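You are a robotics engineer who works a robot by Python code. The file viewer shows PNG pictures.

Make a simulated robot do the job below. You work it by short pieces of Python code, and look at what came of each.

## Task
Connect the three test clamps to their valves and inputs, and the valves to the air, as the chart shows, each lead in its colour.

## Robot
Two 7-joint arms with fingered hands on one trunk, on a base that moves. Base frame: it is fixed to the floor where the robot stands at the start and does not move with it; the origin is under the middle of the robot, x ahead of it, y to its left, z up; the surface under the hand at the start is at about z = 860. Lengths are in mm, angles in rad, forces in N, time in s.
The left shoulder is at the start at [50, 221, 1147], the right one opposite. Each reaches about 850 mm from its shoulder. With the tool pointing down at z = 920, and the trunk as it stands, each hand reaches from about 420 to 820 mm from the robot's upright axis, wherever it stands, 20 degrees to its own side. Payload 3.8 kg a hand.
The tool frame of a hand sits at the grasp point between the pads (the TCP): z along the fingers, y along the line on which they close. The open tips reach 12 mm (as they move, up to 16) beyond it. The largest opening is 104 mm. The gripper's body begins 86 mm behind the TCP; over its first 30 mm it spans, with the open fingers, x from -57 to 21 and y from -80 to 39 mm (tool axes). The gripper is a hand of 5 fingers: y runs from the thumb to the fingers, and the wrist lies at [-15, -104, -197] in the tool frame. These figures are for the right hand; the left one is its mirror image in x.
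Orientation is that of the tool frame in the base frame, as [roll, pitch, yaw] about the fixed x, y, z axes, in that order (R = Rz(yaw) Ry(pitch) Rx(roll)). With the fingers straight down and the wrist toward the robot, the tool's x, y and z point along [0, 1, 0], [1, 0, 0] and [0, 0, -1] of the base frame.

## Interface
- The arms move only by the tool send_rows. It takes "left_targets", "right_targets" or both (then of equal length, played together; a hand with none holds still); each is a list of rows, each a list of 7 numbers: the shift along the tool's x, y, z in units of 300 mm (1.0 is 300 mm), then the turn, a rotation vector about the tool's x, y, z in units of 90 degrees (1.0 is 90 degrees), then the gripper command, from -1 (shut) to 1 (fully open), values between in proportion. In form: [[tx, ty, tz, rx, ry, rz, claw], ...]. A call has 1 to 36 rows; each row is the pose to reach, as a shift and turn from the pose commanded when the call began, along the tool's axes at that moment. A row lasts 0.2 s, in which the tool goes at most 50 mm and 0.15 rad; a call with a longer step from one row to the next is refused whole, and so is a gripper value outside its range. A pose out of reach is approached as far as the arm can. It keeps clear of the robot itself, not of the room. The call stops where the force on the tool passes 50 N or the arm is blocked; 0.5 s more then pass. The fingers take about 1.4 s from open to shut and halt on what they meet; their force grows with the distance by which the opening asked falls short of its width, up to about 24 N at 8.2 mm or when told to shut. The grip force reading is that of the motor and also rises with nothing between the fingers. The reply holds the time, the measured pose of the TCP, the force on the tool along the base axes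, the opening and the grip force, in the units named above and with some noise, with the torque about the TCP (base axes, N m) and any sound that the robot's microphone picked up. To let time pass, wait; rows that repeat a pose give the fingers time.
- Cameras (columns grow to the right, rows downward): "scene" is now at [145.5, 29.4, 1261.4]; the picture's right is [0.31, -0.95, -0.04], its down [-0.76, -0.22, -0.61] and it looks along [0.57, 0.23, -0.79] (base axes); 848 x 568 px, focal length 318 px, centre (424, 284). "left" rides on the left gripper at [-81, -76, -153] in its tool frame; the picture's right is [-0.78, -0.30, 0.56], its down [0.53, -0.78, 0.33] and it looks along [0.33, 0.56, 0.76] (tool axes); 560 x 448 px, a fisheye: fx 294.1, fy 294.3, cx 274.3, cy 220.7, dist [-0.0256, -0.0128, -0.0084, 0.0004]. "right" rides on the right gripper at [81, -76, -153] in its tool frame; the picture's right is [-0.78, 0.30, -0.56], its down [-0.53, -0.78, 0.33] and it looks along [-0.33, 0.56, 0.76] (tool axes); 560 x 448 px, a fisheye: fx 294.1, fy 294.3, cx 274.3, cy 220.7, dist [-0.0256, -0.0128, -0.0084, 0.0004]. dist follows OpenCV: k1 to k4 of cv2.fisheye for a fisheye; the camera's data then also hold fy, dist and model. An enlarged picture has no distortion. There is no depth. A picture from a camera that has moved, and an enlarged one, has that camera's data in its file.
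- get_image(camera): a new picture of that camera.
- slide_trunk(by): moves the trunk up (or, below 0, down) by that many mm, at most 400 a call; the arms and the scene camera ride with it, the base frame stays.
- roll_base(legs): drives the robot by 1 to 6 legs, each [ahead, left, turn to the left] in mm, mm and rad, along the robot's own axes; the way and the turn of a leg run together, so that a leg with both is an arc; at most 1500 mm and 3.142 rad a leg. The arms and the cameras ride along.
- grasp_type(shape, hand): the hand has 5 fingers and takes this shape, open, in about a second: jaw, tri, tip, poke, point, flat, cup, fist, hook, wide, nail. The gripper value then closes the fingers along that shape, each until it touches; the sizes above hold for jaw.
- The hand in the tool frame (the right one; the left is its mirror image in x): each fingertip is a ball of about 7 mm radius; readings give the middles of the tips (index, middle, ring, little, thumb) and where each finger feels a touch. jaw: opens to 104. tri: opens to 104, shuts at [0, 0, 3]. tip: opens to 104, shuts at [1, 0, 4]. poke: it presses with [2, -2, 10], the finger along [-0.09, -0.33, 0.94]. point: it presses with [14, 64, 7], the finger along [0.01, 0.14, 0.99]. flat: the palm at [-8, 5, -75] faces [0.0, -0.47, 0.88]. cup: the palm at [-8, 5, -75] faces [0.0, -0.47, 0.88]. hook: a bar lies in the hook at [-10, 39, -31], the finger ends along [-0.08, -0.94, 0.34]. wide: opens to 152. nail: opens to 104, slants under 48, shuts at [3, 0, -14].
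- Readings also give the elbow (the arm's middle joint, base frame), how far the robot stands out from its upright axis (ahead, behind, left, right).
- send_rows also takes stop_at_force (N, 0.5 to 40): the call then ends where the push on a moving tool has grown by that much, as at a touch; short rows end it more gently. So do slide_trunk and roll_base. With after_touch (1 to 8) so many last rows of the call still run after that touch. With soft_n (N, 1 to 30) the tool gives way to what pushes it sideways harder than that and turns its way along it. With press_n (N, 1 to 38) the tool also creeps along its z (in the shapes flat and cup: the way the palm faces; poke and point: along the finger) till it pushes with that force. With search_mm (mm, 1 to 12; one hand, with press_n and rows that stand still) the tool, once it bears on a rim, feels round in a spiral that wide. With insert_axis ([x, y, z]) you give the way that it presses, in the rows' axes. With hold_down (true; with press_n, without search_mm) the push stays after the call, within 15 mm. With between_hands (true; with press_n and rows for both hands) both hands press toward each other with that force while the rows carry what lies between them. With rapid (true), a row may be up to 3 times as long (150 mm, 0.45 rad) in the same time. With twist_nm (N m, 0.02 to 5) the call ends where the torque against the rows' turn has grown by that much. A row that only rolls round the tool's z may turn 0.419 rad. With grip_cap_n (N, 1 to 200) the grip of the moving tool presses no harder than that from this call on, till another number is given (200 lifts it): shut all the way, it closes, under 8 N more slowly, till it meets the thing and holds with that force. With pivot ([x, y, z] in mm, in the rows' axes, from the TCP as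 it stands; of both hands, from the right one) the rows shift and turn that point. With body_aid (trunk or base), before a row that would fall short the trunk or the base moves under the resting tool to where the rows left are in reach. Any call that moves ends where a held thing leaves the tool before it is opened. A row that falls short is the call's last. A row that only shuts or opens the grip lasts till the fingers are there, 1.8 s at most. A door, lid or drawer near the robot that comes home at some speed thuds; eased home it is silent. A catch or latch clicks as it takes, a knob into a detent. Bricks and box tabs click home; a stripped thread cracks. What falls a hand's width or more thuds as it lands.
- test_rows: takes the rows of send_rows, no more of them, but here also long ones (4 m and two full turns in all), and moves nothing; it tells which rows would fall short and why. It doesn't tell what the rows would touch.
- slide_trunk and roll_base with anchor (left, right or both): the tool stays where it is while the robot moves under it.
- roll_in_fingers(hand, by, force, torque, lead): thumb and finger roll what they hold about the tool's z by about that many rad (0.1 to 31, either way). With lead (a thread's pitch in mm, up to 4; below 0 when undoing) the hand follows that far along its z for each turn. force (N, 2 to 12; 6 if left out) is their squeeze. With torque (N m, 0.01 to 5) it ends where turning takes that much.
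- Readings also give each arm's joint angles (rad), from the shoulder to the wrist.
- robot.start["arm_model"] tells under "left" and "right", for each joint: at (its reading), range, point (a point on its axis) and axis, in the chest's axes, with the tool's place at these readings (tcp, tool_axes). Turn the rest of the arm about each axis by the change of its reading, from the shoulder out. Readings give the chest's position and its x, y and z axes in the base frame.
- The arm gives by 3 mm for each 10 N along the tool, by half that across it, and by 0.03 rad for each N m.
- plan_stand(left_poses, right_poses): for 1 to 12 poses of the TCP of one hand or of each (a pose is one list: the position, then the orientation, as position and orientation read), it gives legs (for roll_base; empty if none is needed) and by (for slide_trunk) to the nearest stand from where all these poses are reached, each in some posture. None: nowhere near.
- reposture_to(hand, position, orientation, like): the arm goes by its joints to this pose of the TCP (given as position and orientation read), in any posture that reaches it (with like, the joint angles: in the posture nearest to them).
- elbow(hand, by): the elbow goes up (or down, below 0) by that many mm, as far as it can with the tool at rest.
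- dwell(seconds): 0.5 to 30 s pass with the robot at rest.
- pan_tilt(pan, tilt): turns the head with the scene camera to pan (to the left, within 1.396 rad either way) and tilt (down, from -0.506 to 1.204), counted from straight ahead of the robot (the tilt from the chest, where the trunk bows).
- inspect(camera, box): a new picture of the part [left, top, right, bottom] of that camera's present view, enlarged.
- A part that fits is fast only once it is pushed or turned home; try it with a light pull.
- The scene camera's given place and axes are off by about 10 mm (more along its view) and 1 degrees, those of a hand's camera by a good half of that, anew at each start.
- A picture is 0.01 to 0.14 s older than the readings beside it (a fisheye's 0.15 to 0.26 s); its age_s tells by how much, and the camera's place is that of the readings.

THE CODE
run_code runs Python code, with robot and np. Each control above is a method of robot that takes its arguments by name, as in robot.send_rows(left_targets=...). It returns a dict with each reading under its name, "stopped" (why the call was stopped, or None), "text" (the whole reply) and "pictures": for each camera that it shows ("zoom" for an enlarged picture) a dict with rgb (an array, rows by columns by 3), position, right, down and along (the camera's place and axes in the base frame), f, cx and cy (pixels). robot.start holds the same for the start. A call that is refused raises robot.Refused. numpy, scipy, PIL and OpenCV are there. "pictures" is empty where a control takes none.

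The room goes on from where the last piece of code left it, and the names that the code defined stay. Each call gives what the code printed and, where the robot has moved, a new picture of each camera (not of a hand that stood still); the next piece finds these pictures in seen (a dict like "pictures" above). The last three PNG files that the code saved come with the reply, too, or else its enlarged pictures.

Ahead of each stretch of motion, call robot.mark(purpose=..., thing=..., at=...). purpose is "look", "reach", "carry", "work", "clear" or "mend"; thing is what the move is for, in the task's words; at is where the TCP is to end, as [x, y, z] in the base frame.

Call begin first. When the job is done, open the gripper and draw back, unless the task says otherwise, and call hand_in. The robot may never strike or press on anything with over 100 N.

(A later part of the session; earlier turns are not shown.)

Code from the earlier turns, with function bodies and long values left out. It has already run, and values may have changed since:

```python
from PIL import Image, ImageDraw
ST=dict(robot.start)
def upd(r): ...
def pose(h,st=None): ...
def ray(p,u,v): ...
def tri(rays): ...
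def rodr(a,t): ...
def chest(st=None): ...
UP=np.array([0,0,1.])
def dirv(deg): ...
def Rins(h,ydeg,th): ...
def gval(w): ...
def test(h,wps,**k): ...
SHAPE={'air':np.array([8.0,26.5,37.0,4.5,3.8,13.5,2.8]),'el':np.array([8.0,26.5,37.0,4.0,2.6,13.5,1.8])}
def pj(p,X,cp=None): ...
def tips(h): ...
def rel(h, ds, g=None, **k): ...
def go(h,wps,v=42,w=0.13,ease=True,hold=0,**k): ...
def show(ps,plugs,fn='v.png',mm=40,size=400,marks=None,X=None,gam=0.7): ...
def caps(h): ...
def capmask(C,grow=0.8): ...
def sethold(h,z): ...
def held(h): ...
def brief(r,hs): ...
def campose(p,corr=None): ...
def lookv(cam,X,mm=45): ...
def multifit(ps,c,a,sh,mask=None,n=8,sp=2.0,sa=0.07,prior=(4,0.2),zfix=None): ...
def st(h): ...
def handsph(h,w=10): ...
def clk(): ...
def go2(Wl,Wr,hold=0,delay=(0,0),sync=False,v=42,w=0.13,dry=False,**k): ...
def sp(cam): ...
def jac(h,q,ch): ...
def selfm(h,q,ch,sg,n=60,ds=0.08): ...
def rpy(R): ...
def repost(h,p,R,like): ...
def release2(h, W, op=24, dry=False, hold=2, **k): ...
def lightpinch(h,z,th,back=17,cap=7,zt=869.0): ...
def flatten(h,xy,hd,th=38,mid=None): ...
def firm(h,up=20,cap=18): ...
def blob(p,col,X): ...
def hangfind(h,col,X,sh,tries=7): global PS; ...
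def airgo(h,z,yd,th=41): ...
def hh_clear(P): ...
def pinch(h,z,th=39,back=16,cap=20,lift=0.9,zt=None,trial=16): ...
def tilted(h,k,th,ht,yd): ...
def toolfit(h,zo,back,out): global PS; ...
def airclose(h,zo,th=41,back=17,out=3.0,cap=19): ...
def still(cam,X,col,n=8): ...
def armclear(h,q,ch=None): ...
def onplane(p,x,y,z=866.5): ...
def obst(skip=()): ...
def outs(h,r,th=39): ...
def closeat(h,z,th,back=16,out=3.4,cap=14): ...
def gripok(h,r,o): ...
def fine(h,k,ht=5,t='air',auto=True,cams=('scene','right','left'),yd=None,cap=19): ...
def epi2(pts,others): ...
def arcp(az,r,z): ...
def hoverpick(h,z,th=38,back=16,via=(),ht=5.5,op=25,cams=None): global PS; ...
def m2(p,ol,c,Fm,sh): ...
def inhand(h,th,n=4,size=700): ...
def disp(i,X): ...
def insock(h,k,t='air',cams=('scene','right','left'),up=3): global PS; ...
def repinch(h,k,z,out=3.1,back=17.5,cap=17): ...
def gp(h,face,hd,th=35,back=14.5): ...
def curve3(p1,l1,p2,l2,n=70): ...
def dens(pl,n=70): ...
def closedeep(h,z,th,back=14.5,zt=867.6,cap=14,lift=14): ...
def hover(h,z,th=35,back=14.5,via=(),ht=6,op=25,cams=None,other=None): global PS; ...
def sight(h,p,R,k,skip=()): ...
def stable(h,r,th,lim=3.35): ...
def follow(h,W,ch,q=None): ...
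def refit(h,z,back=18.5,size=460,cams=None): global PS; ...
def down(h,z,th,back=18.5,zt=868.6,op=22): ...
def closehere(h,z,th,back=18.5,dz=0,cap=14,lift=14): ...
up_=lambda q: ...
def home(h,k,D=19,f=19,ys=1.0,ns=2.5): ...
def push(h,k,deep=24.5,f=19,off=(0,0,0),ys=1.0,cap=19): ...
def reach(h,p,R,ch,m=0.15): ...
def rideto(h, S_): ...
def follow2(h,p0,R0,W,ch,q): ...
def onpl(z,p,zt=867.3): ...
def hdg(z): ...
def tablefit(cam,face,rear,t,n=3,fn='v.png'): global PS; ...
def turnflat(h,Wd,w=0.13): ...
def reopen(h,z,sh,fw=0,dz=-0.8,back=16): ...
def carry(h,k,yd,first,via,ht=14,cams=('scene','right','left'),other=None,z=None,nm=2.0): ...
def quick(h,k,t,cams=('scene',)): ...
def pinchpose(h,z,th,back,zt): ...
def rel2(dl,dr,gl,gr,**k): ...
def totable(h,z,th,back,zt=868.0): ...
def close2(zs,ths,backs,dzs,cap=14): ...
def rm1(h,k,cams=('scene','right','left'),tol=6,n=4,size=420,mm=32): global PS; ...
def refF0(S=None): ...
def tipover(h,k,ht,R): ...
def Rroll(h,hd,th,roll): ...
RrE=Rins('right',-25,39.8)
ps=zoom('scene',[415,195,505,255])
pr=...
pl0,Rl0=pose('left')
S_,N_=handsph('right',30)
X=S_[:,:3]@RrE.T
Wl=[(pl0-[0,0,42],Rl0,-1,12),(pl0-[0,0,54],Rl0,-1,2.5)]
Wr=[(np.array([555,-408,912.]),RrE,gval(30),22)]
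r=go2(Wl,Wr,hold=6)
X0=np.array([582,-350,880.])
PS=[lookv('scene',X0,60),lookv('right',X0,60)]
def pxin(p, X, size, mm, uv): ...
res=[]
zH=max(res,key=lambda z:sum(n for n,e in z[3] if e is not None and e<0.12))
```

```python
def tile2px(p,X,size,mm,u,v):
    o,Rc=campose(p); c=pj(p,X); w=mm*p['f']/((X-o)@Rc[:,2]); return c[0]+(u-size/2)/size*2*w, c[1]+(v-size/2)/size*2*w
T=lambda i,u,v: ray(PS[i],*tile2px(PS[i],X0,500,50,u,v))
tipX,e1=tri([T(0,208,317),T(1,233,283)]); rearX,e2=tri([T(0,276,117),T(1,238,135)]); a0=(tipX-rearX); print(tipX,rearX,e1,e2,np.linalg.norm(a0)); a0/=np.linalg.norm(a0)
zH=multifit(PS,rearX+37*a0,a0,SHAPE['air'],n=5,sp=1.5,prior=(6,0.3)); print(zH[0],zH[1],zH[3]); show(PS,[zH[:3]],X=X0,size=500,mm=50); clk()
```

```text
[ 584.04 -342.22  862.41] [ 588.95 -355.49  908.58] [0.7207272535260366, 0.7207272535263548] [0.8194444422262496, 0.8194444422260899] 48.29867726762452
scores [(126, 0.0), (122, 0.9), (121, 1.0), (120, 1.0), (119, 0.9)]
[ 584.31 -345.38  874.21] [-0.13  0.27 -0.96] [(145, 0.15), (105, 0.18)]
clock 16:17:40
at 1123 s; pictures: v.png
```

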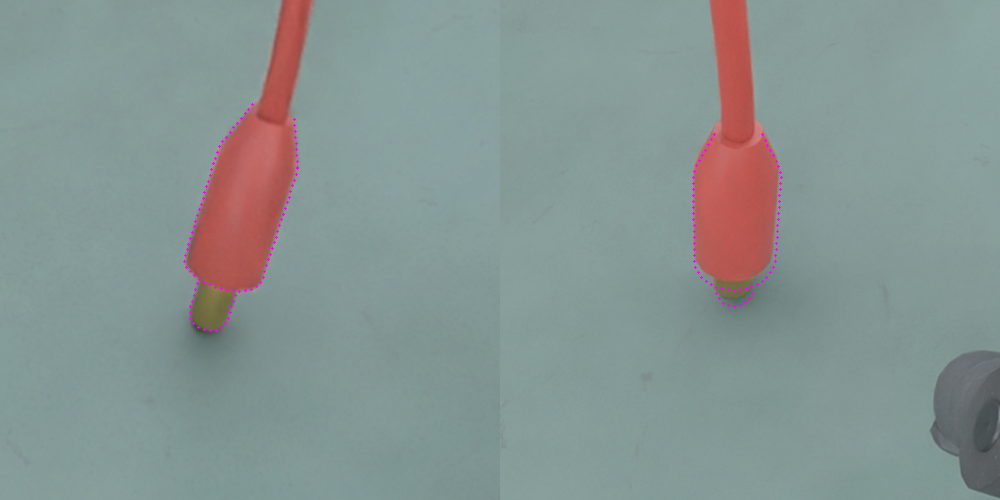

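```python
h='right'; a=zH[1]; R0_=Rins(h,-15,38); ax=np.cross(-UP,a); R1=rodr(ax/np.linalg.norm(ax),np.arcsin(np.linalg.norm(ax)))@R0_
at=R1.T@a; nn=np.array([at[2],0,-at[0]]); nn/=np.linalg.norm(nn); f=np.array(ST['right_fingertips'])[[0,4]].mean(0)
ct=f+16*at+(3.0-f@nn)*nn; p1=zH[0]-R1@ct; n_w=R1@nn
X=S_[:,:3]@R1.T+p1; print(at,p1,'lowest',(X[:,2]-S_[:,3]).min(),N_[(X[:,2]-S_[:,3]).argmin()],'out dir',n_w)
W=[(p1-n_w*30+[0,0,14],R1,gval(28),10),(p1-n_w*12+[0,0,4],R1,gval(28),8),(p1,R1,gval(27),4)]
tx=test(h,W); print(tx[:80],follow(h,W,chest()))
if tx.startswith('every') and (X[:,2]-S_[:,3]).min()>864:
    robot.mark(purpose='reach',thing='red lead',at=p1.tolist())
    r=go(h,W,hold=2); st(h)
    PS=[lookv(c_,zH[0]-10*zH[1]) for c_ in ('scene','right')]
    z=multifit(PS,zH[0],zH[1],SHAPE['air'],mask=capmask(caps(h)),n=4); z1=multifit(PS[1:],z[0],z[1],SHAPE['air'],mask=capmask(caps(h)),n=3); p,R=pose(h); f=np.array(ST['right_fingertips'])[[0,4]].mean(0)
    for q in (z,z1):
        ct,at=R.T@(q[0]-p),R.T@q[1]; nn=np.array([at[2],0,-at[0]]); nn/=np.linalg.norm(nn); print('axis',at,'out',ct@nn,'back',(ct-f)@at,'y',(ct-16*at)[1]-f[1],q[3])
    t=tips(h); show(PS,[z[:3]],size=480,mm=34,marks={'i':t[0],'t':t[1]})
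clk()
```

```text
[-0.62  0.    0.79] [ 586.69 -353.39  891.12] lowest 875.6601009356083 i out dir [0.27 0.93 0.23]
every row is in reach
right fingertips at the last pose, as now bent (base frame (0.47, array([ 1.1 ,  0.17, -1.14,  0.51,  1.94, -0.72,  0.06]))
right t 1125.5 p [587.6, -353.3, 889.1] F [1.2, 0.5, -0.7] w 26.1 g 0.1 q [1.1, 0.13, -1.09, 0.45, 1.91, -0.74, 0.03]
    {'left_touch': [[-0.8, 7.3, 3.1], None, None, None, [0.7, -6.8, 2.9]], 'stops so far': 1}
  err [ 0.91  0.09 -2.02] [ 0.12  0.08 -0.08]
  tips [0.9, 20.8, 3.5] [0.4, -22.3, 3.1]
scores [(9, 0.0), (8, 0.3), (-28, 2.4), (-36, 6.5)]
scores [(0, 0.0), (-1, 0.6), (-8, 5.8)]
axis [-0.71 -0.06  0.7 ] out 3.9032822232186466 back 14.808430140192938 y -1.6758926457815946 [(56, 0.11), (28, 0.18)]
axis [-0.77 -0.03  0.64] out 3.454279380979345 back 13.52385755402923 y -1.5156065489102382 [(38, 0.09)]
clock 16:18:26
at 1126 s; pictures: scene, right, v.png
```

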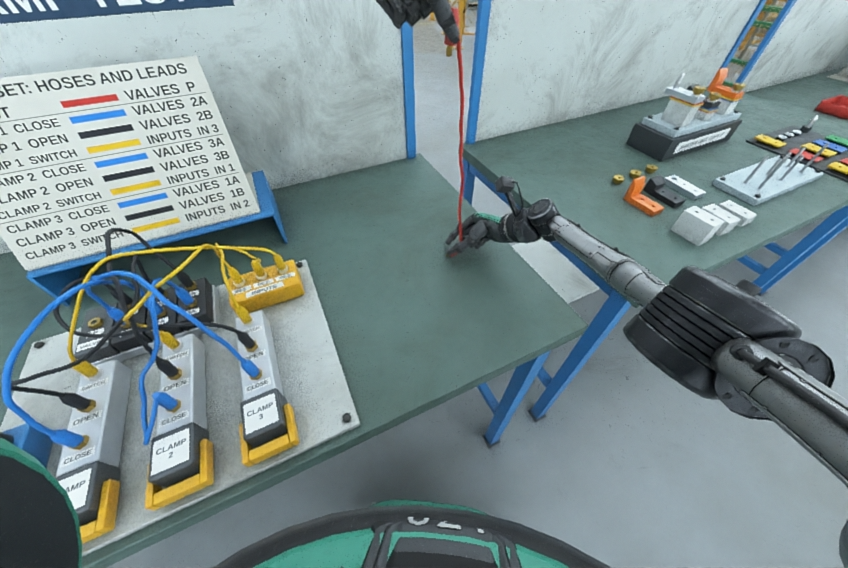

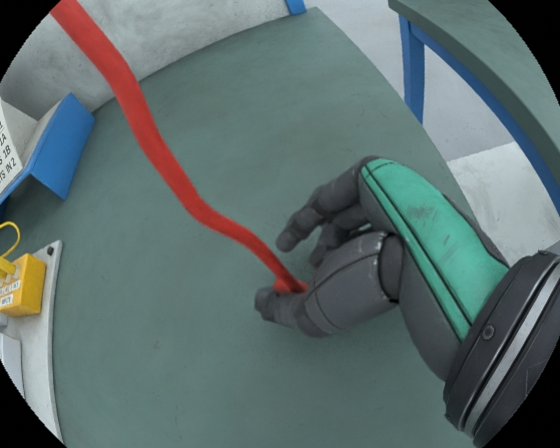

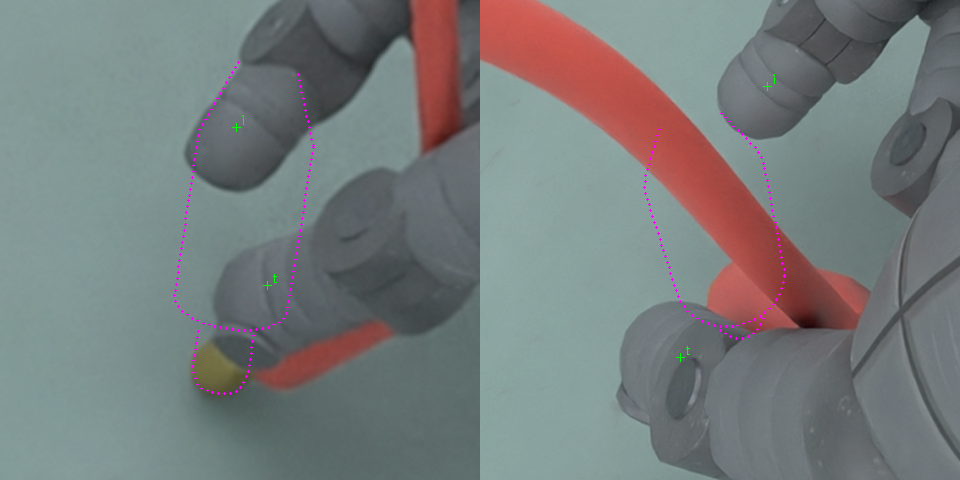

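```python
pin=np.array([583.5,-342,862.5]); res=[]
for hd_,el in ((75,15),(90,20),(100,28),(80,30)):
    a0=dirv(hd_)*np.cos(np.radians(el))-UP*np.sin(np.radians(el)); z=multifit(PS,pin-10*a0,a0,SHAPE['air'],mask=capmask(caps(h)),n=3,prior=(5,0.3)); res.append(z); print(z[0],z[1],z[3],'rear',z[0]-37*z[1])
z=max(res,key=lambda z:sum(n for n,e in z[3] if e is not None and e<0.15)); show(PS,[z[:3]],X=pin+[0,-15,10],size=480,mm=45); print(pose('left')[0],ST['right_touch'] if 'right_touch' in r else None); clk()
```

```text
scores [(27, 0.0), (16, 2.5), (-6, 5.7)]
[ 580.78 -351.81  867.26] [ 0.37  0.58 -0.73] [(41, 0.04), (11, 0.17)] rear [ 567.05 -373.2   894.14]
scores [(10, 0.0), (8, 1.1), (-3, 1.4)]
[ 584.25 -353.59  864.55] [-0.12  0.93 -0.36] [(41, 0.15), (58, 0.24)] rear [ 588.7  -387.82  877.87]
scores [(12, 0.0), (11, 0.1), (-12, 3.2)]
[ 584.1  -353.45  866.28] [-0.12  0.86 -0.5 ] [(35, 0.16), (61, 0.21)] rear [ 588.64 -385.08  884.92]
scores [(15, 0.0), (14, 0.3), (-28, 5.0)]
[ 583.76 -349.55  864.1 ] [ 0.09  0.74 -0.66] [(36, 0.2), (59, 0.12)] rear [ 580.34 -377.07  888.61]
[ 553.5 -317.7 1291.3] None
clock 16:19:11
at 1126 s; pictures: v.png
```

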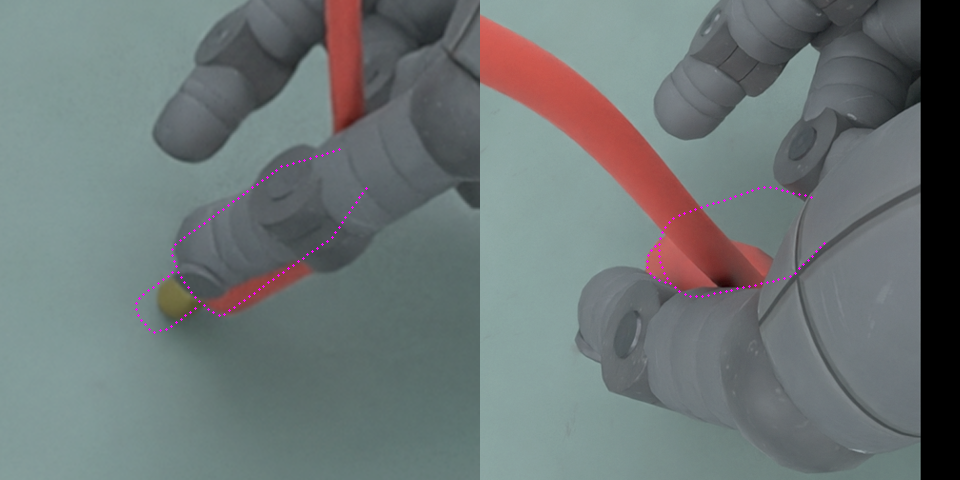

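```python
robot.mark(purpose='mend',thing='red lead',at=(pose('left')[0]+[0,0,24]).tolist())
L=[[0,0,d] for d in (2,6,10,14,17,20,22,23,24,24,24,24)]
r=rel2(L,[[-2,0,0]]*len(L),-1,gval(36)); outs('left',r,36.5); st('left')
X0=np.array([583,-350,884.]); PS=[lookv('scene',X0,55),lookv('right',X0,55)]; t=tips('right'); show(PS,[],X=X0,size=500,mm=45,marks={'i':t[0],'t':t[1]}); clk()
```

```text
left t 1128.2 p [554.7, -317.8, 1314.1] F [0.3, 0.0, -0.5] w 11.8 g 13.6 q [2.31, 0.53, -1.96, 1.46, 1.71, -0.87, 1.47]
right t 1128.2 p [586.2, -354.8, 888.4] F [-0.4, 0.7, -0.3] w 32.3 g 0.0 q [1.09, 0.16, -1.09, 0.5, 1.9, -0.73, 0.05]
    {'left_touch': [[-1.0, 9.2, 2.9], None, None, None, [0.3, -7.3, 3.1]], 'stops so far': 1}
  touch out [2.5, 1.6] g 13.6
  tips [-0.7, 11.9, 4.4] [0.7, -12.0, 3.0]
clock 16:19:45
at 1129 s; pictures: scene, right, left, v.png
```

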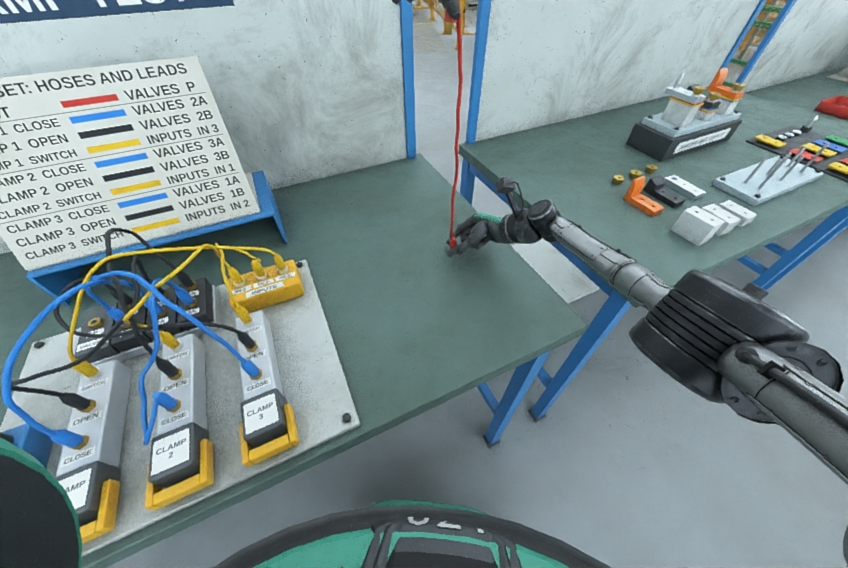

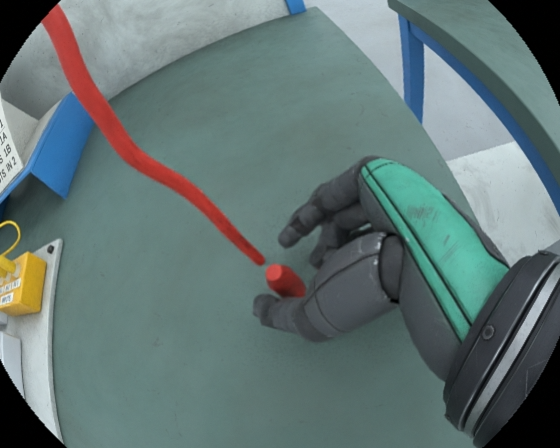

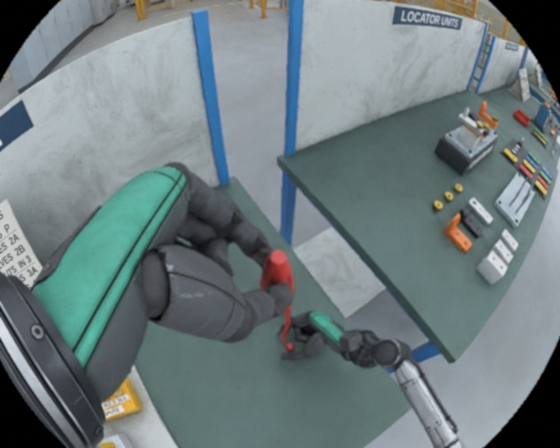

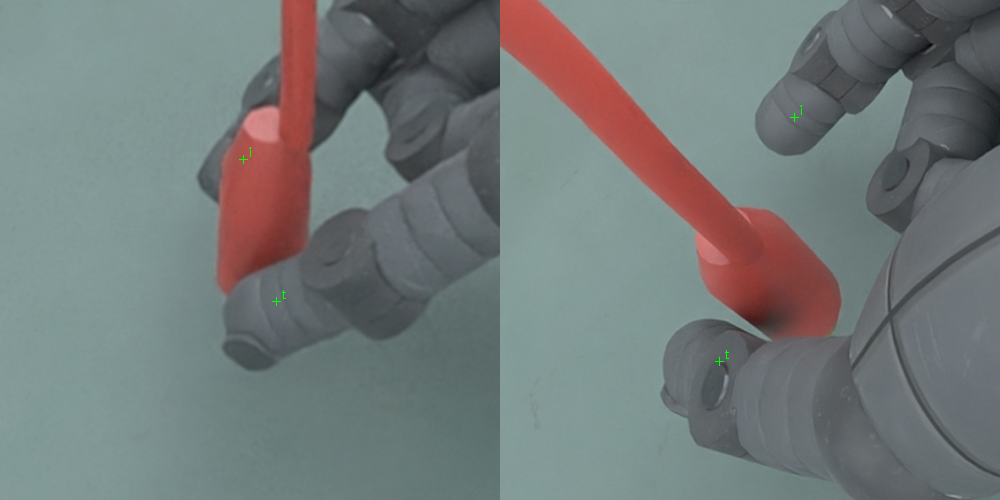

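```python
T=lambda i,u,v: ray(PS[i],*tile2px(PS[i],X0,500,45,u,v))
rearX,e=tri([T(0,263,124),T(1,222,240)]); print(rearX,e)
zz=rearX[2]; pts=[]
def onz(rr,z): o,d=rr; return o+d*(z-o[2])/d[2]
print('cable end scene',onz(T(0,295,148),zz),'right',onz(T(1,247,243),zz))
ims=[]
for i in range(4):
    q=lookv('right',X0,55); z=multifit([q],rearX-37*UP,-UP,SHAPE['air'],mask=capmask(caps('right')),n=4,sp=4,sa=0.02,prior=(8,0.03),zfix=zz-37); pts.append(z[0]); print(z[0],z[1],z[3]); show([q],[z[:3]],X=X0,size=320,mm=45,fn='t.png'); ims.append(np.array(Image.open('t.png')))
Image.fromarray(np.hstack(ims)).save('v.png'); print(tips('right')); clk()
```

```text
[ 577.81 -352.16  913.91] [4.060980222268562, 4.060980222268428]
cable end scene [ 574.98 -353.82  913.91] right [ 573.69 -359.27  913.91]
scores [(63, 0.0), (63, 0.1), (60, 0.2), (58, 0.2)]
[ 576.65 -352.26  877.57] [-0.01 -0.04 -1.  ] [(86, 0.05)]
scores [(70, 0.0), (69, 0.1), (68, 0.3), (-8, 8.1)]
[ 576.05 -356.43  877.58] [-0.02 -0.05 -1.  ] [(105, 0.06)]
scores [(76, 0.0), (76, 0.0), (74, 0.1), (-10, 7.0)]
[ 576.79 -355.25  877.48] [-0.02 -0.05 -1.  ] [(103, 0.05)]
scores [(68, 0.0), (67, 0.2), (53, 0.3), (29, 4.5)]
[ 578.68 -350.45  877.48] [-0.01 -0.03 -1.  ] [(92, 0.05)]
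[[ 609.78 -357.58  881.28]
 [ 561.86 -347.35  891.31]]
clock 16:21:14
at 1136 s; pictures: t.png, v.png
```

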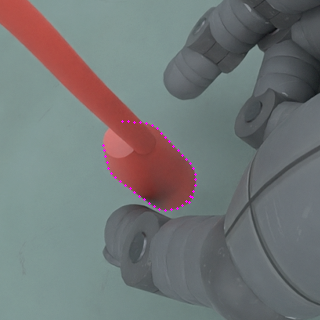

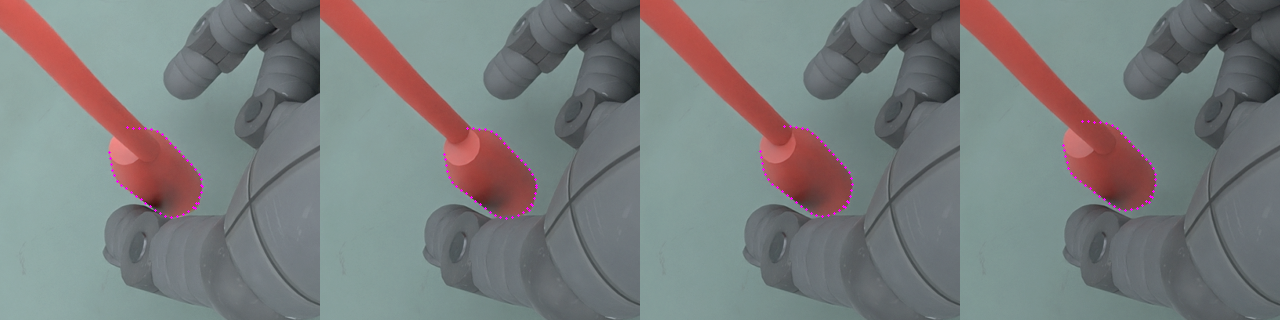

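```python
h='right'; m=np.mean(pts,0); q_=campose(q)[0]; rm_=m+37*UP; d_=(rm_-q_)/np.linalg.norm(rm_-q_)
rearX,e=tri([T(0,277,126),(q_,d_)]); print(rearX,e)
face=rearX-37*np.array([0.01,0.03,1.0]); R1=Rins(h,-15,38); at=R1.T@(-UP); nn=np.array([at[2],0,-at[0]]); f=np.array(ST['right_fingertips'])[[0,4]].mean(0)
ct=f+16*at+(2.8-f@nn)*nn; p1=face-R1@ct; p,R=pose(h); print(p1,p)
robot.mark(purpose='reach',thing='red lead',at=p1.tolist())
r=go(h,[(p1,R1,gval(30),4)],w=0.06,hold=1); r=upd(robot.dwell(seconds=8)); outs('left',r,36.5)
def hangfit():
    global PS
    PS=[lookv(c_,face+10*UP) for c_ in ('scene','right')]
    z=multifit(PS,face,-UP,SHAPE['air'],mask=capmask(caps(h)),n=4,sp=2.5); p,R=pose(h); f=np.array(ST['right_fingertips'])[[0,4]].mean(0)
    ct,at=R.T@(z[0]-p),R.T@z[1]; nn=np.array([at[2],0,-at[0]]); nn/=np.linalg.norm(nn); print(z[0],'axis',at,'out',round(ct@nn,2),'back',round((ct-f)@at,1),'y',round((ct-16*at)[1]-f[1],1),z[3])
    t=tips(h); show(PS,[z[:3]],size=480,mm=34,marks={'i':t[0],'t':t[1]}); return z
z=hangfit(); clk()
```

```text
[ 578.07 -352.68  915.22] [1.5430232432283375, 1.543023243228483]
[ 577.46 -356.62  896.91] [ 586.2 -354.8  888.4]
right t 1138.3 p [576.5, -356.7, 897.6] F [0.0, 0.1, 0.4] w 28.7 g 0.1 q [1.15, 0.39, -1.43, 0.99, 1.54, -0.43, 0.52]
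    {'left_touch': [[-0.4, 8.6, 2.4], None, None, None, [-0.2, -6.4, 3.1]], 'stops so far': 1}
  err [-0.96 -0.08  0.69] [-0.17 -0.36  0.04]
  touch out [2.2, 1.7] g 14.6
scores [(146, 0.0), (145, 0.2), (61, 1.1), (-21, 7.3)]
[ 580.4  -350.95  879.94] axis [-0.62  0.01  0.78] out 6.63 back 14.7 y 1.8 [(96, 0.04), (107, 0.06)]
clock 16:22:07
at 1147 s; pictures: scene, right, v.png
```

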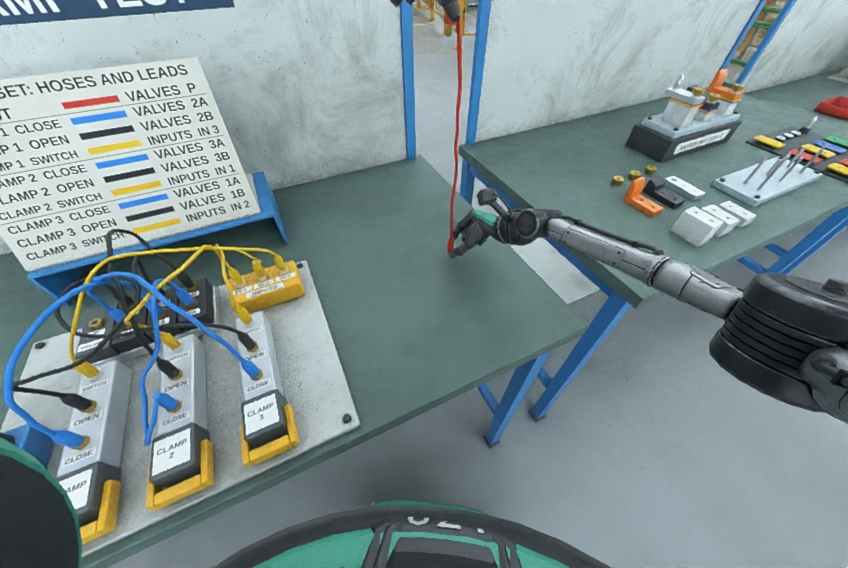

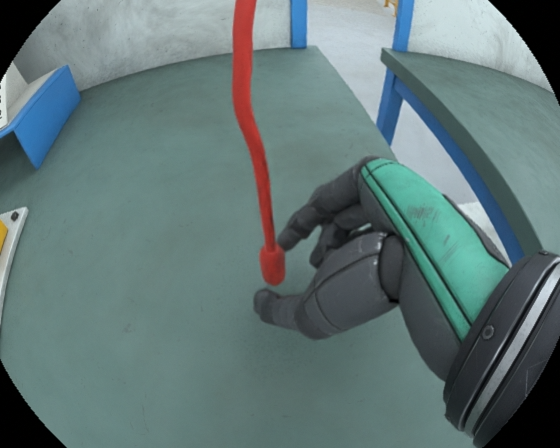

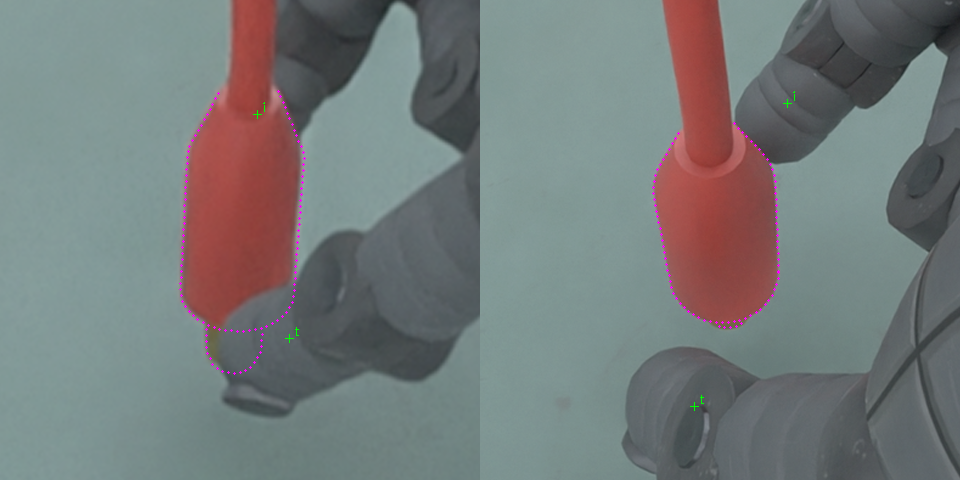

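```python
pts=[z[0]]
for i in range(3):
    q=lookv('right',z[0]+10*UP); z2=multifit([q],z[0],z[1],SHAPE['air'],mask=capmask(caps('right')),n=3,sp=1.5,sa=0.02,prior=(5,0.03),zfix=z[0][2]); pts.append(z2[0]); print(z2[0],z2[3])
m=np.mean(pts,0); print(m,np.ptp(pts,axis=0))
if np.ptp(pts,axis=0).max()<4.5:
    zz=(m,z[1],z[2]); p,R=pose(h); ct,at=R.T@(m-p),R.T@z[1]; f=np.array(ST[h+'_fingertips'])[[0,4]].mean(0); nn=np.array([at[2],0,-at[0]]); nn/=np.linalg.norm(nn)
    d=R@((ct@nn-2.8)*nn+np.array([0,(ct-16*at)[1]-f[1]-0.5,0])+at*((ct-f)@at-15.5)); print('shift',d)
    robot.mark(purpose='reach',thing='red lead',at=(p+d).tolist())
    r=rel(h,[d*0.6,d,d,d,d,d],g=[gval(27),gval(24),gval(24),gval(24),-1,-1],grip_cap_n=14); st(h); outs(h,r,38); outs('left',r,36.5); sethold(h,zz)
    zr=inhand(h,38,size=480)
clk()
```

```text
scores [(87, 0.0), (87, 0.0), (87, 0.1)]
[ 580.8  -350.88  878.83] [(110, 0.04)]
scores [(87, 0.0), (87, 0.1), (87, 0.1)]
[ 580.76 -350.88  878.94] [(110, 0.03)]
scores [(87, 0.0), (87, 0.0), (86, 0.2)]
[ 580.81 -350.88  878.81] [(110, 0.04)]
[ 580.69 -350.89  879.13] [0.41 0.07 1.12]
shift [ 2.5   3.44 -0.09]
right t 1148.8 p [579.3, -352.3, 896.9] F [-0.7, -0.3, 0.6] w 9.9 g 11.5 q [1.15, 0.38, -1.43, 0.97, 1.54, -0.43, 0.52]
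    {'left_touch': [[-0.8, 8.1, 2.7], None, None, None, [-0.5, -7.1, 3.0]], 'right_touch': [[5.2, 6.4, 4.4], None, None, None, [-2.2, -7.3, 1.0]], 'stops so far': 1}
  tips [6.9, 10.7, 4.0] [-3.3, -11.1, 2.5]
  touch out [6.8, -1.1] g 11.5
  touch out [2.2, 2.2] g 13.6
scores [(52, 0.0), (52, 0.3), (51, 0.1), (51, 0.1)]
face [-7.53  4.34 16.09] axis [-0.55  0.18  0.81] theta 33.6 back [16.7 16.2] plug out 2.81 tips out [ 7.96 -1.33] [(69, 0.04)]
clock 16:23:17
at 1149 s; pictures: scene, right, v.png
```

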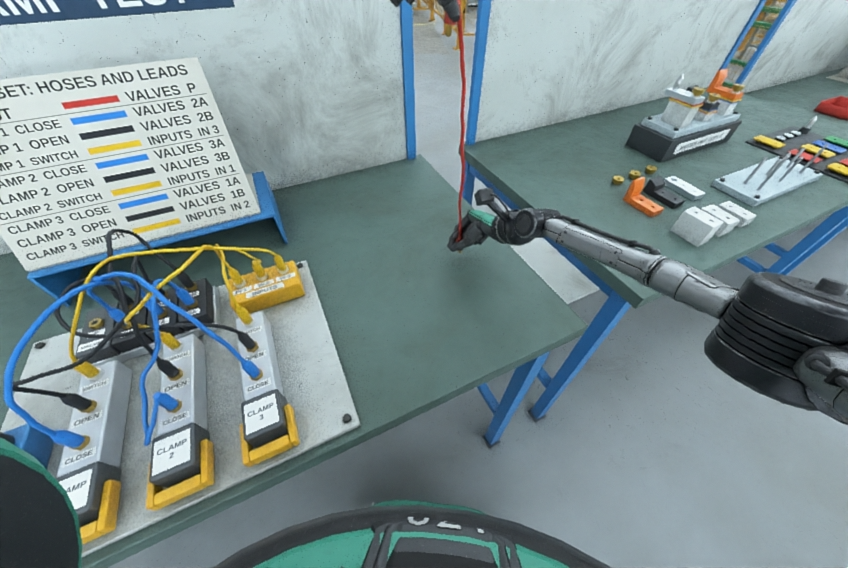

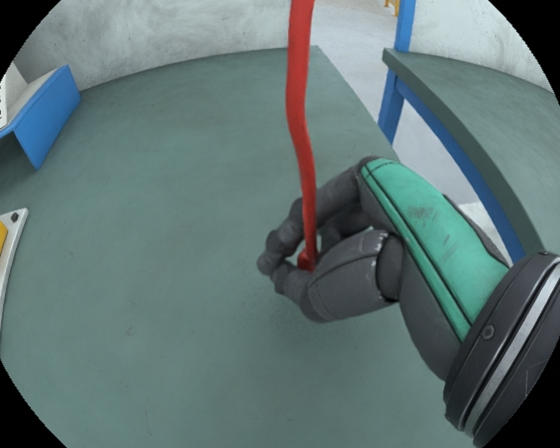

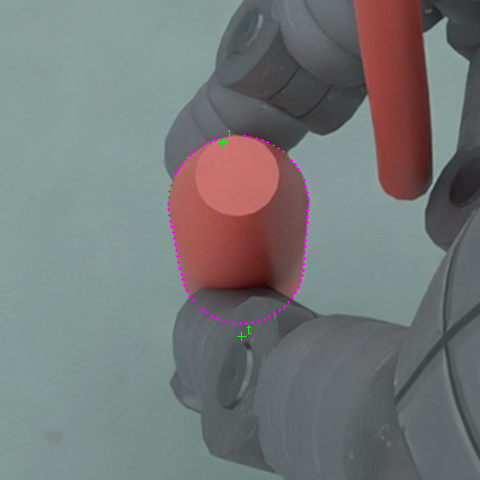

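```python
r=upd(robot.dwell(seconds=0.5)); brief(r,['right']); st('right')
X0=np.array([575,-368,895.]); PS=[lookv('scene',X0,55),lookv('right',X0,55)]; t=tips('right'); show(PS,[],X=X0,size=500,mm=45,marks={'i':t[0],'t':t[1]}); clk()
```

```text
right t 1150.9 p [579.3, -352.3, 897.0] F [-0.4, 0.0, 0.4] w 0.0 g 6.6 q [1.15, 0.38, -1.43, 0.97, 1.54, -0.43, 0.52]
    {'left_touch': [[-0.5, 7.7, 3.1], None, None, None, [0.6, -6.9, 2.7]], 'stops so far': 1}
  tips [2.4, 4.5, 4.3] [-1.6, -6.2, 2.9]
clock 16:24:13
at 1151 s; pictures: scene, right, v.png
```

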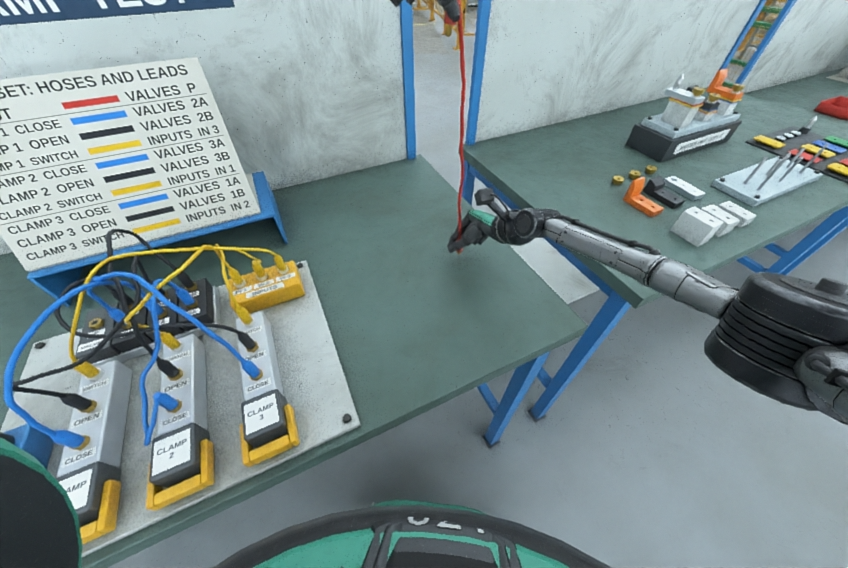

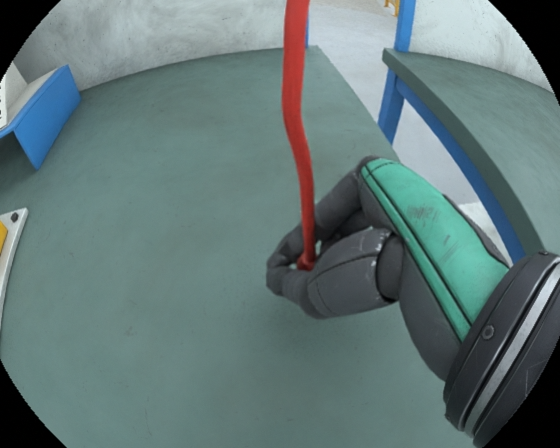

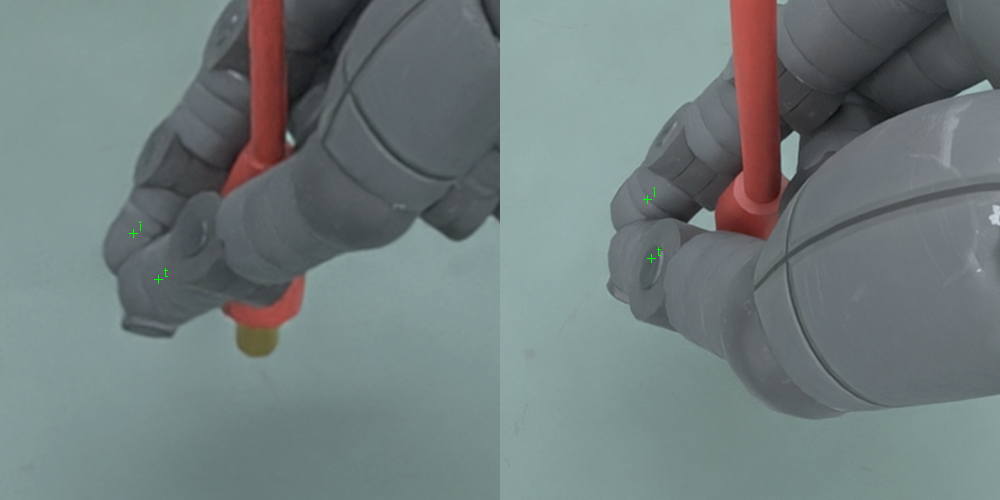

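```python
u=dirv(75); robot.mark(purpose='mend',thing='red lead',at=[578.4,-354.6,897.5])
ss=[2,5,8,11,13.5,15.5,17,18.3,19.4,20.4,21.3,22.1,22.9,23.7,24.5,24.5,24.5]
back_=np.array([578.4,-354.6,897.5])-np.array([579.3,-352.3,897.0])+[0,0,0]
rows=[u*s for s in ss]+[u*24.5+(back_-u*24.5)*s for s in (0.15,0.4,0.65,0.85,0.95,1,1,1)]
g=[-1]*15+[gval(27)]*10
r=rel(h,rows,g=g,grip_cap_n=200); st(h); r=upd(robot.dwell(seconds=3)); outs('left',r,36.5)
face=np.array([580.7,-350.9,879.1]); z=hangfit(); clk()
```

```text
right t 1152.4 p [582.8, -343.3, 897.3] F [-0.3, -0.4, 0.3] w 0.0 g 15.4 q [1.15, 0.36, -1.44, 0.97, 1.52, -0.43, 0.55]
   STOPPED: stopped in row 5 (right hand): the held thing left the tool; the commanded pose is now the measured one {'left_touch': [[-1.1, 8.4, 3.3], None, None, None, [-0.6, -7.2, 3.4]], 'stops so far': 1}
  tips [3.2, 1.1, 4.5] [-3.9, -3.7, 1.9]
  touch out [2.9, 2.1] g 14.3
scores [(-10, 0.0), (-11, 3.8), (-13, 7.4), (-13, 10.7)]
[ 579.87 -345.26  887.13] axis [-0.44  0.02  0.9 ] out -4.67 back 7.9 y -1.2 [(29, 0.21), (12, 0.17)]
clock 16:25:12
at 1156 s; pictures: scene, right, v.png
```

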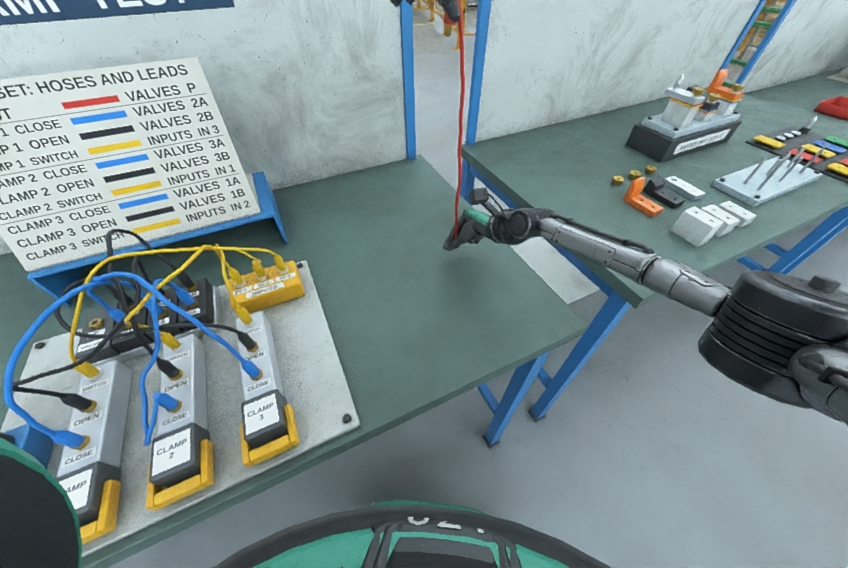

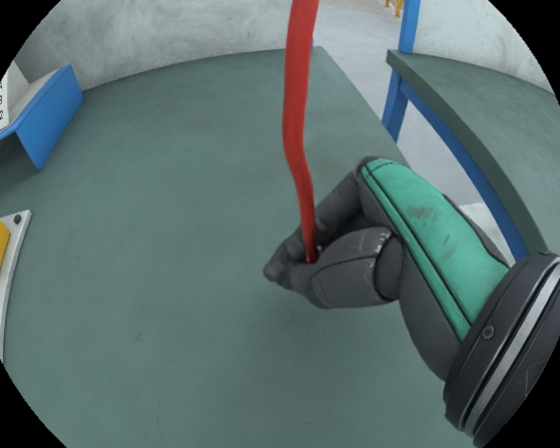

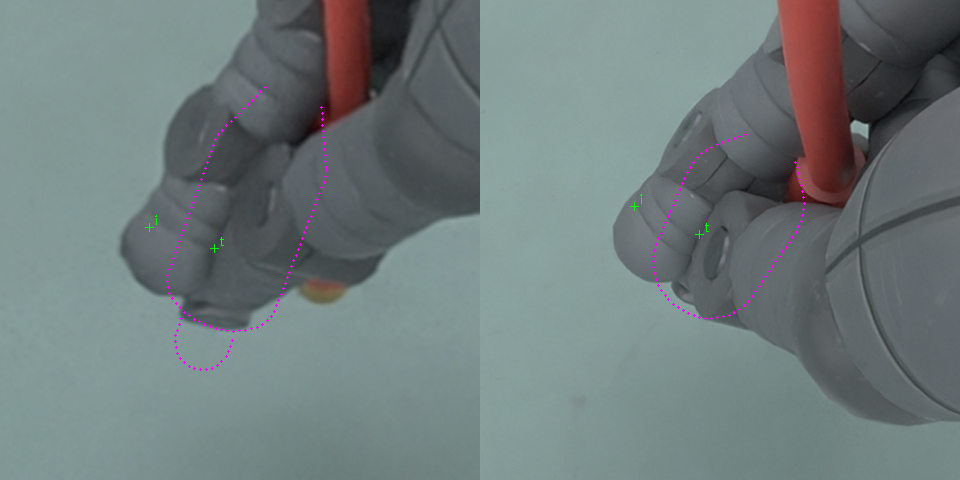

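```python
p,R=pose(h); back_=np.array([578.4,-354.6,897.5])-p
ss=[1.5,3.5,5.5,7.3,8.8,10,11.1,12.1,13,13.8,14.6,15.3,16,16,16]
rows=[u*s for s in ss]+[u*16+(back_-u*16)*s for s in (0.15,0.4,0.65,0.85,0.95,1,1,1)]
g=[gval(3)]*13+[gval(27)]*10
r=rel(h,rows,g=g); st(h); r=upd(robot.dwell(seconds=3)); outs('left',r,36.5); z=hangfit(); clk()
```

```text
right t 1161.4 p [577.2, -354.7, 899.6] F [0.3, 0.5, 1.1] w 25.1 g 0.0 q [1.14, 0.39, -1.41, 0.99, 1.52, -0.44, 0.53]
    {'left_touch': [[-1.4, 8.5, 2.7], None, None, None, [0.3, -7.4, 2.7]], 'stops so far': 1}
  tips [0.8, 20.0, 4.3] [-0.4, -20.7, 2.8]
  touch out [2.5, 2.6] g 14.1
scores [(103, 0.0), (102, 0.1), (93, 0.5), (-21, 4.5)]
[ 581.07 -348.69  881.24] axis [-0.59  0.03  0.8 ] out 6.19 back 15.9 y 2.0 [(95, 0.15), (94, 0.13)]
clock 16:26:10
at 1164 s; pictures: scene, right, v.png
```

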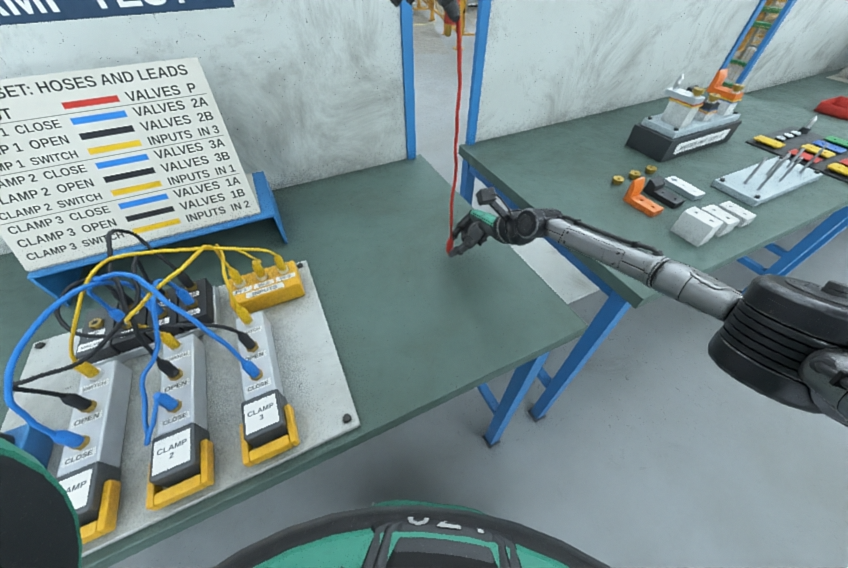

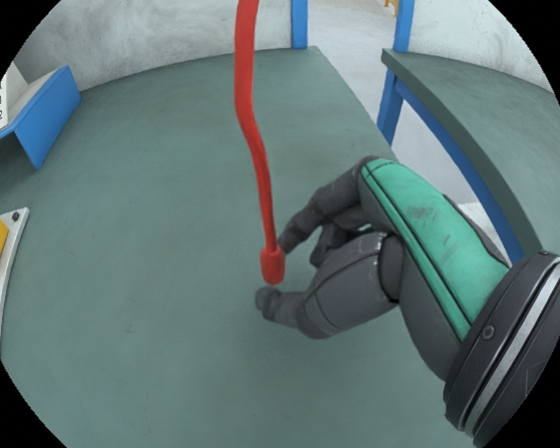

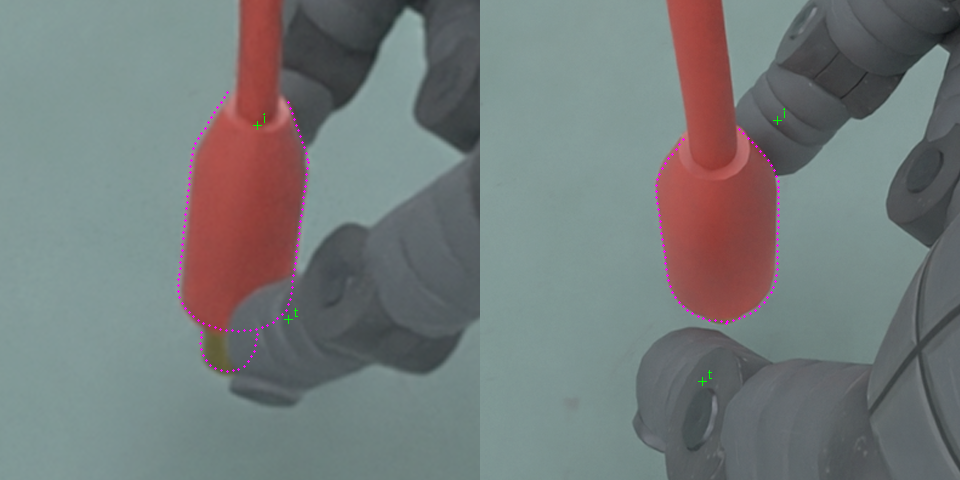

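```python
def imgout(h,z):
    q=lookv(h,z[0]-10*z[1]); z2=multifit([q],z[0],z[1],z[2],mask=capmask(caps(h)),n=3,sp=1.5,sa=0.02,prior=(5,0.03),zfix=z[0][2]); p,R=pose(h); f=np.array(ST[h+'_fingertips'])[[0,4]].mean(0)
    ct,at=R.T@(z2[0]-p),R.T@z2[1]; nn=np.array([at[2],0,-at[0]]); nn/=np.linalg.norm(nn); pin=ct-16*at
    n0=np.array([np.cos(np.radians(38)),0,np.sin(np.radians(38))]); print('  face',z2[0],'out at pinch',round(pin@n0,2),'back',round((ct-f)@at,1),'y',round(pin[1]-f[1],1),z2[3]); return q,z2,pin@n0
p,R=pose(h); d=u*1.8+dirv(-15)*1.2+[0,0,-0.8]
r=rel(h,[d*0.6,d,d,d],g=gval(22)); st(h)
o_=[imgout(h,z) for i in range(2)]; t=tips(h); show([o_[-1][0]],[o_[-1][1][:3]],size=480,mm=30,marks={'i':t[0],'t':t[1]}); clk()
```

```text
right t 1165.3 p [577.9, -353.4, 897.2] F [0.6, -0.1, 0.5] w 21.8 g 0.0 q [1.14, 0.38, -1.41, 0.98, 1.52, -0.44, 0.52]
    {'left_touch': [[-1.7, 7.9, 2.2], None, None, None, [0.2, -6.9, 3.0]], 'stops so far': 1}
  tips [0.8, 17.6, 3.7] [0.1, -19.3, 3.2]
scores [(72, 0.0), (72, 0.0), (71, 0.1)]
  face [ 582.69 -350.11  878.62] out at pinch 4.19 back 16.2 y 4.3 [(97, 0.04)]
scores [(65, 0.0), (64, 0.0), (61, 0.3)]
  face [ 580.85 -350.05  878.36] out at pinch 3.83 back 16.4 y 2.7 [(89, 0.04)]
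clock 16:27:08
at 1166 s; pictures: scene, right, v.png
```

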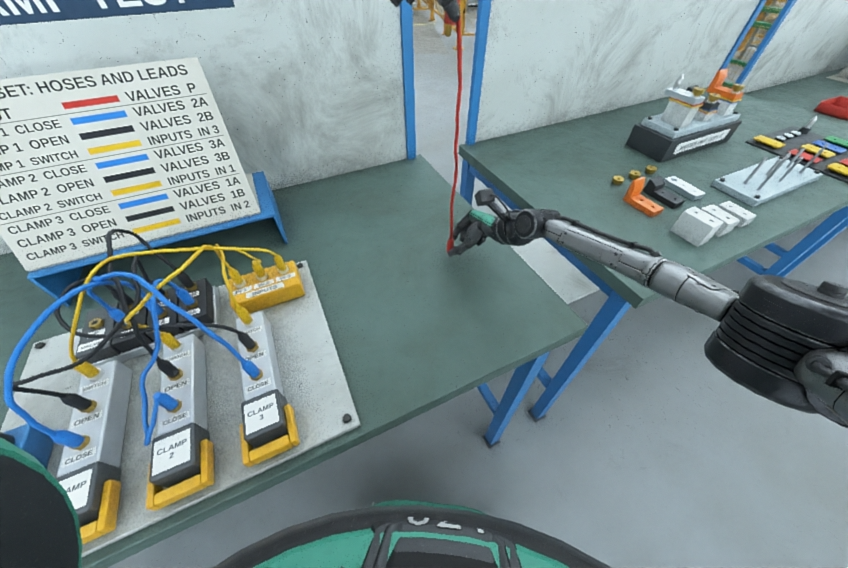

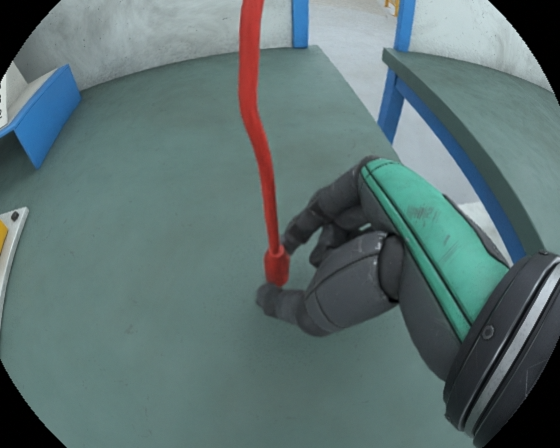

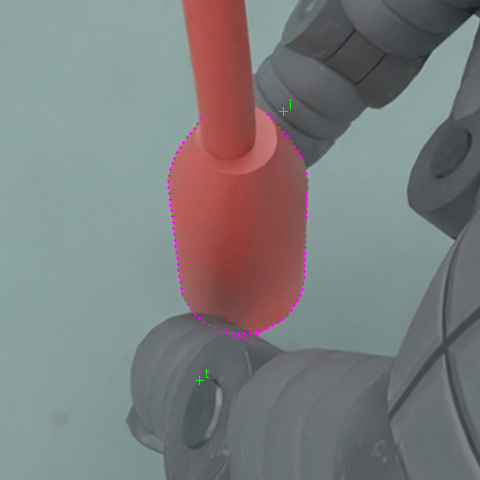

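```python
robot.mark(purpose='reach',thing='red lead',at=pose(h)[0].tolist())
d=dirv(-15)*1.0
r=rel(h,[d,d,d],g=[gval(22),-1,-1],grip_cap_n=11); st(h); outs(h,r,38); outs('left',r,36.5); sethold(h,o_[-1][1])
zr=inhand(h,38,size=480); clk()
```

```text
right t 1167.7 p [577.9, -353.2, 897.2] F [0.6, -1.3, 0.4] w 11.2 g 10.6 q [1.14, 0.38, -1.41, 0.98, 1.52, -0.44, 0.52]
    {'left_touch': [[-1.6, 8.2, 3.5], None, None, None, [0.0, -7.0, 3.3]], 'right_touch': [[-0.1, 7.4, 4.0], None, None, None, [-0.8, -8.1, 3.2]], 'stops so far': 1}
  tips [1.8, 12.0, 4.8] [-0.2, -13.4, 3.3]
  touch out [2.4, 1.3] g 10.6
  touch out [3.4, 2.0] g 13.8
scores [(52, 0.0), (52, 0.1), (51, 0.1), (38, 0.6)]
face [-7.7   1.67 17.88] axis [-0.61 -0.01  0.8 ] theta 37.3 back [16.2 16. ] plug out 4.71 tips out [4.34 1.84] [(73, 0.03)]
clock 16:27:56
at 1168 s; pictures: scene, right, v.png
```

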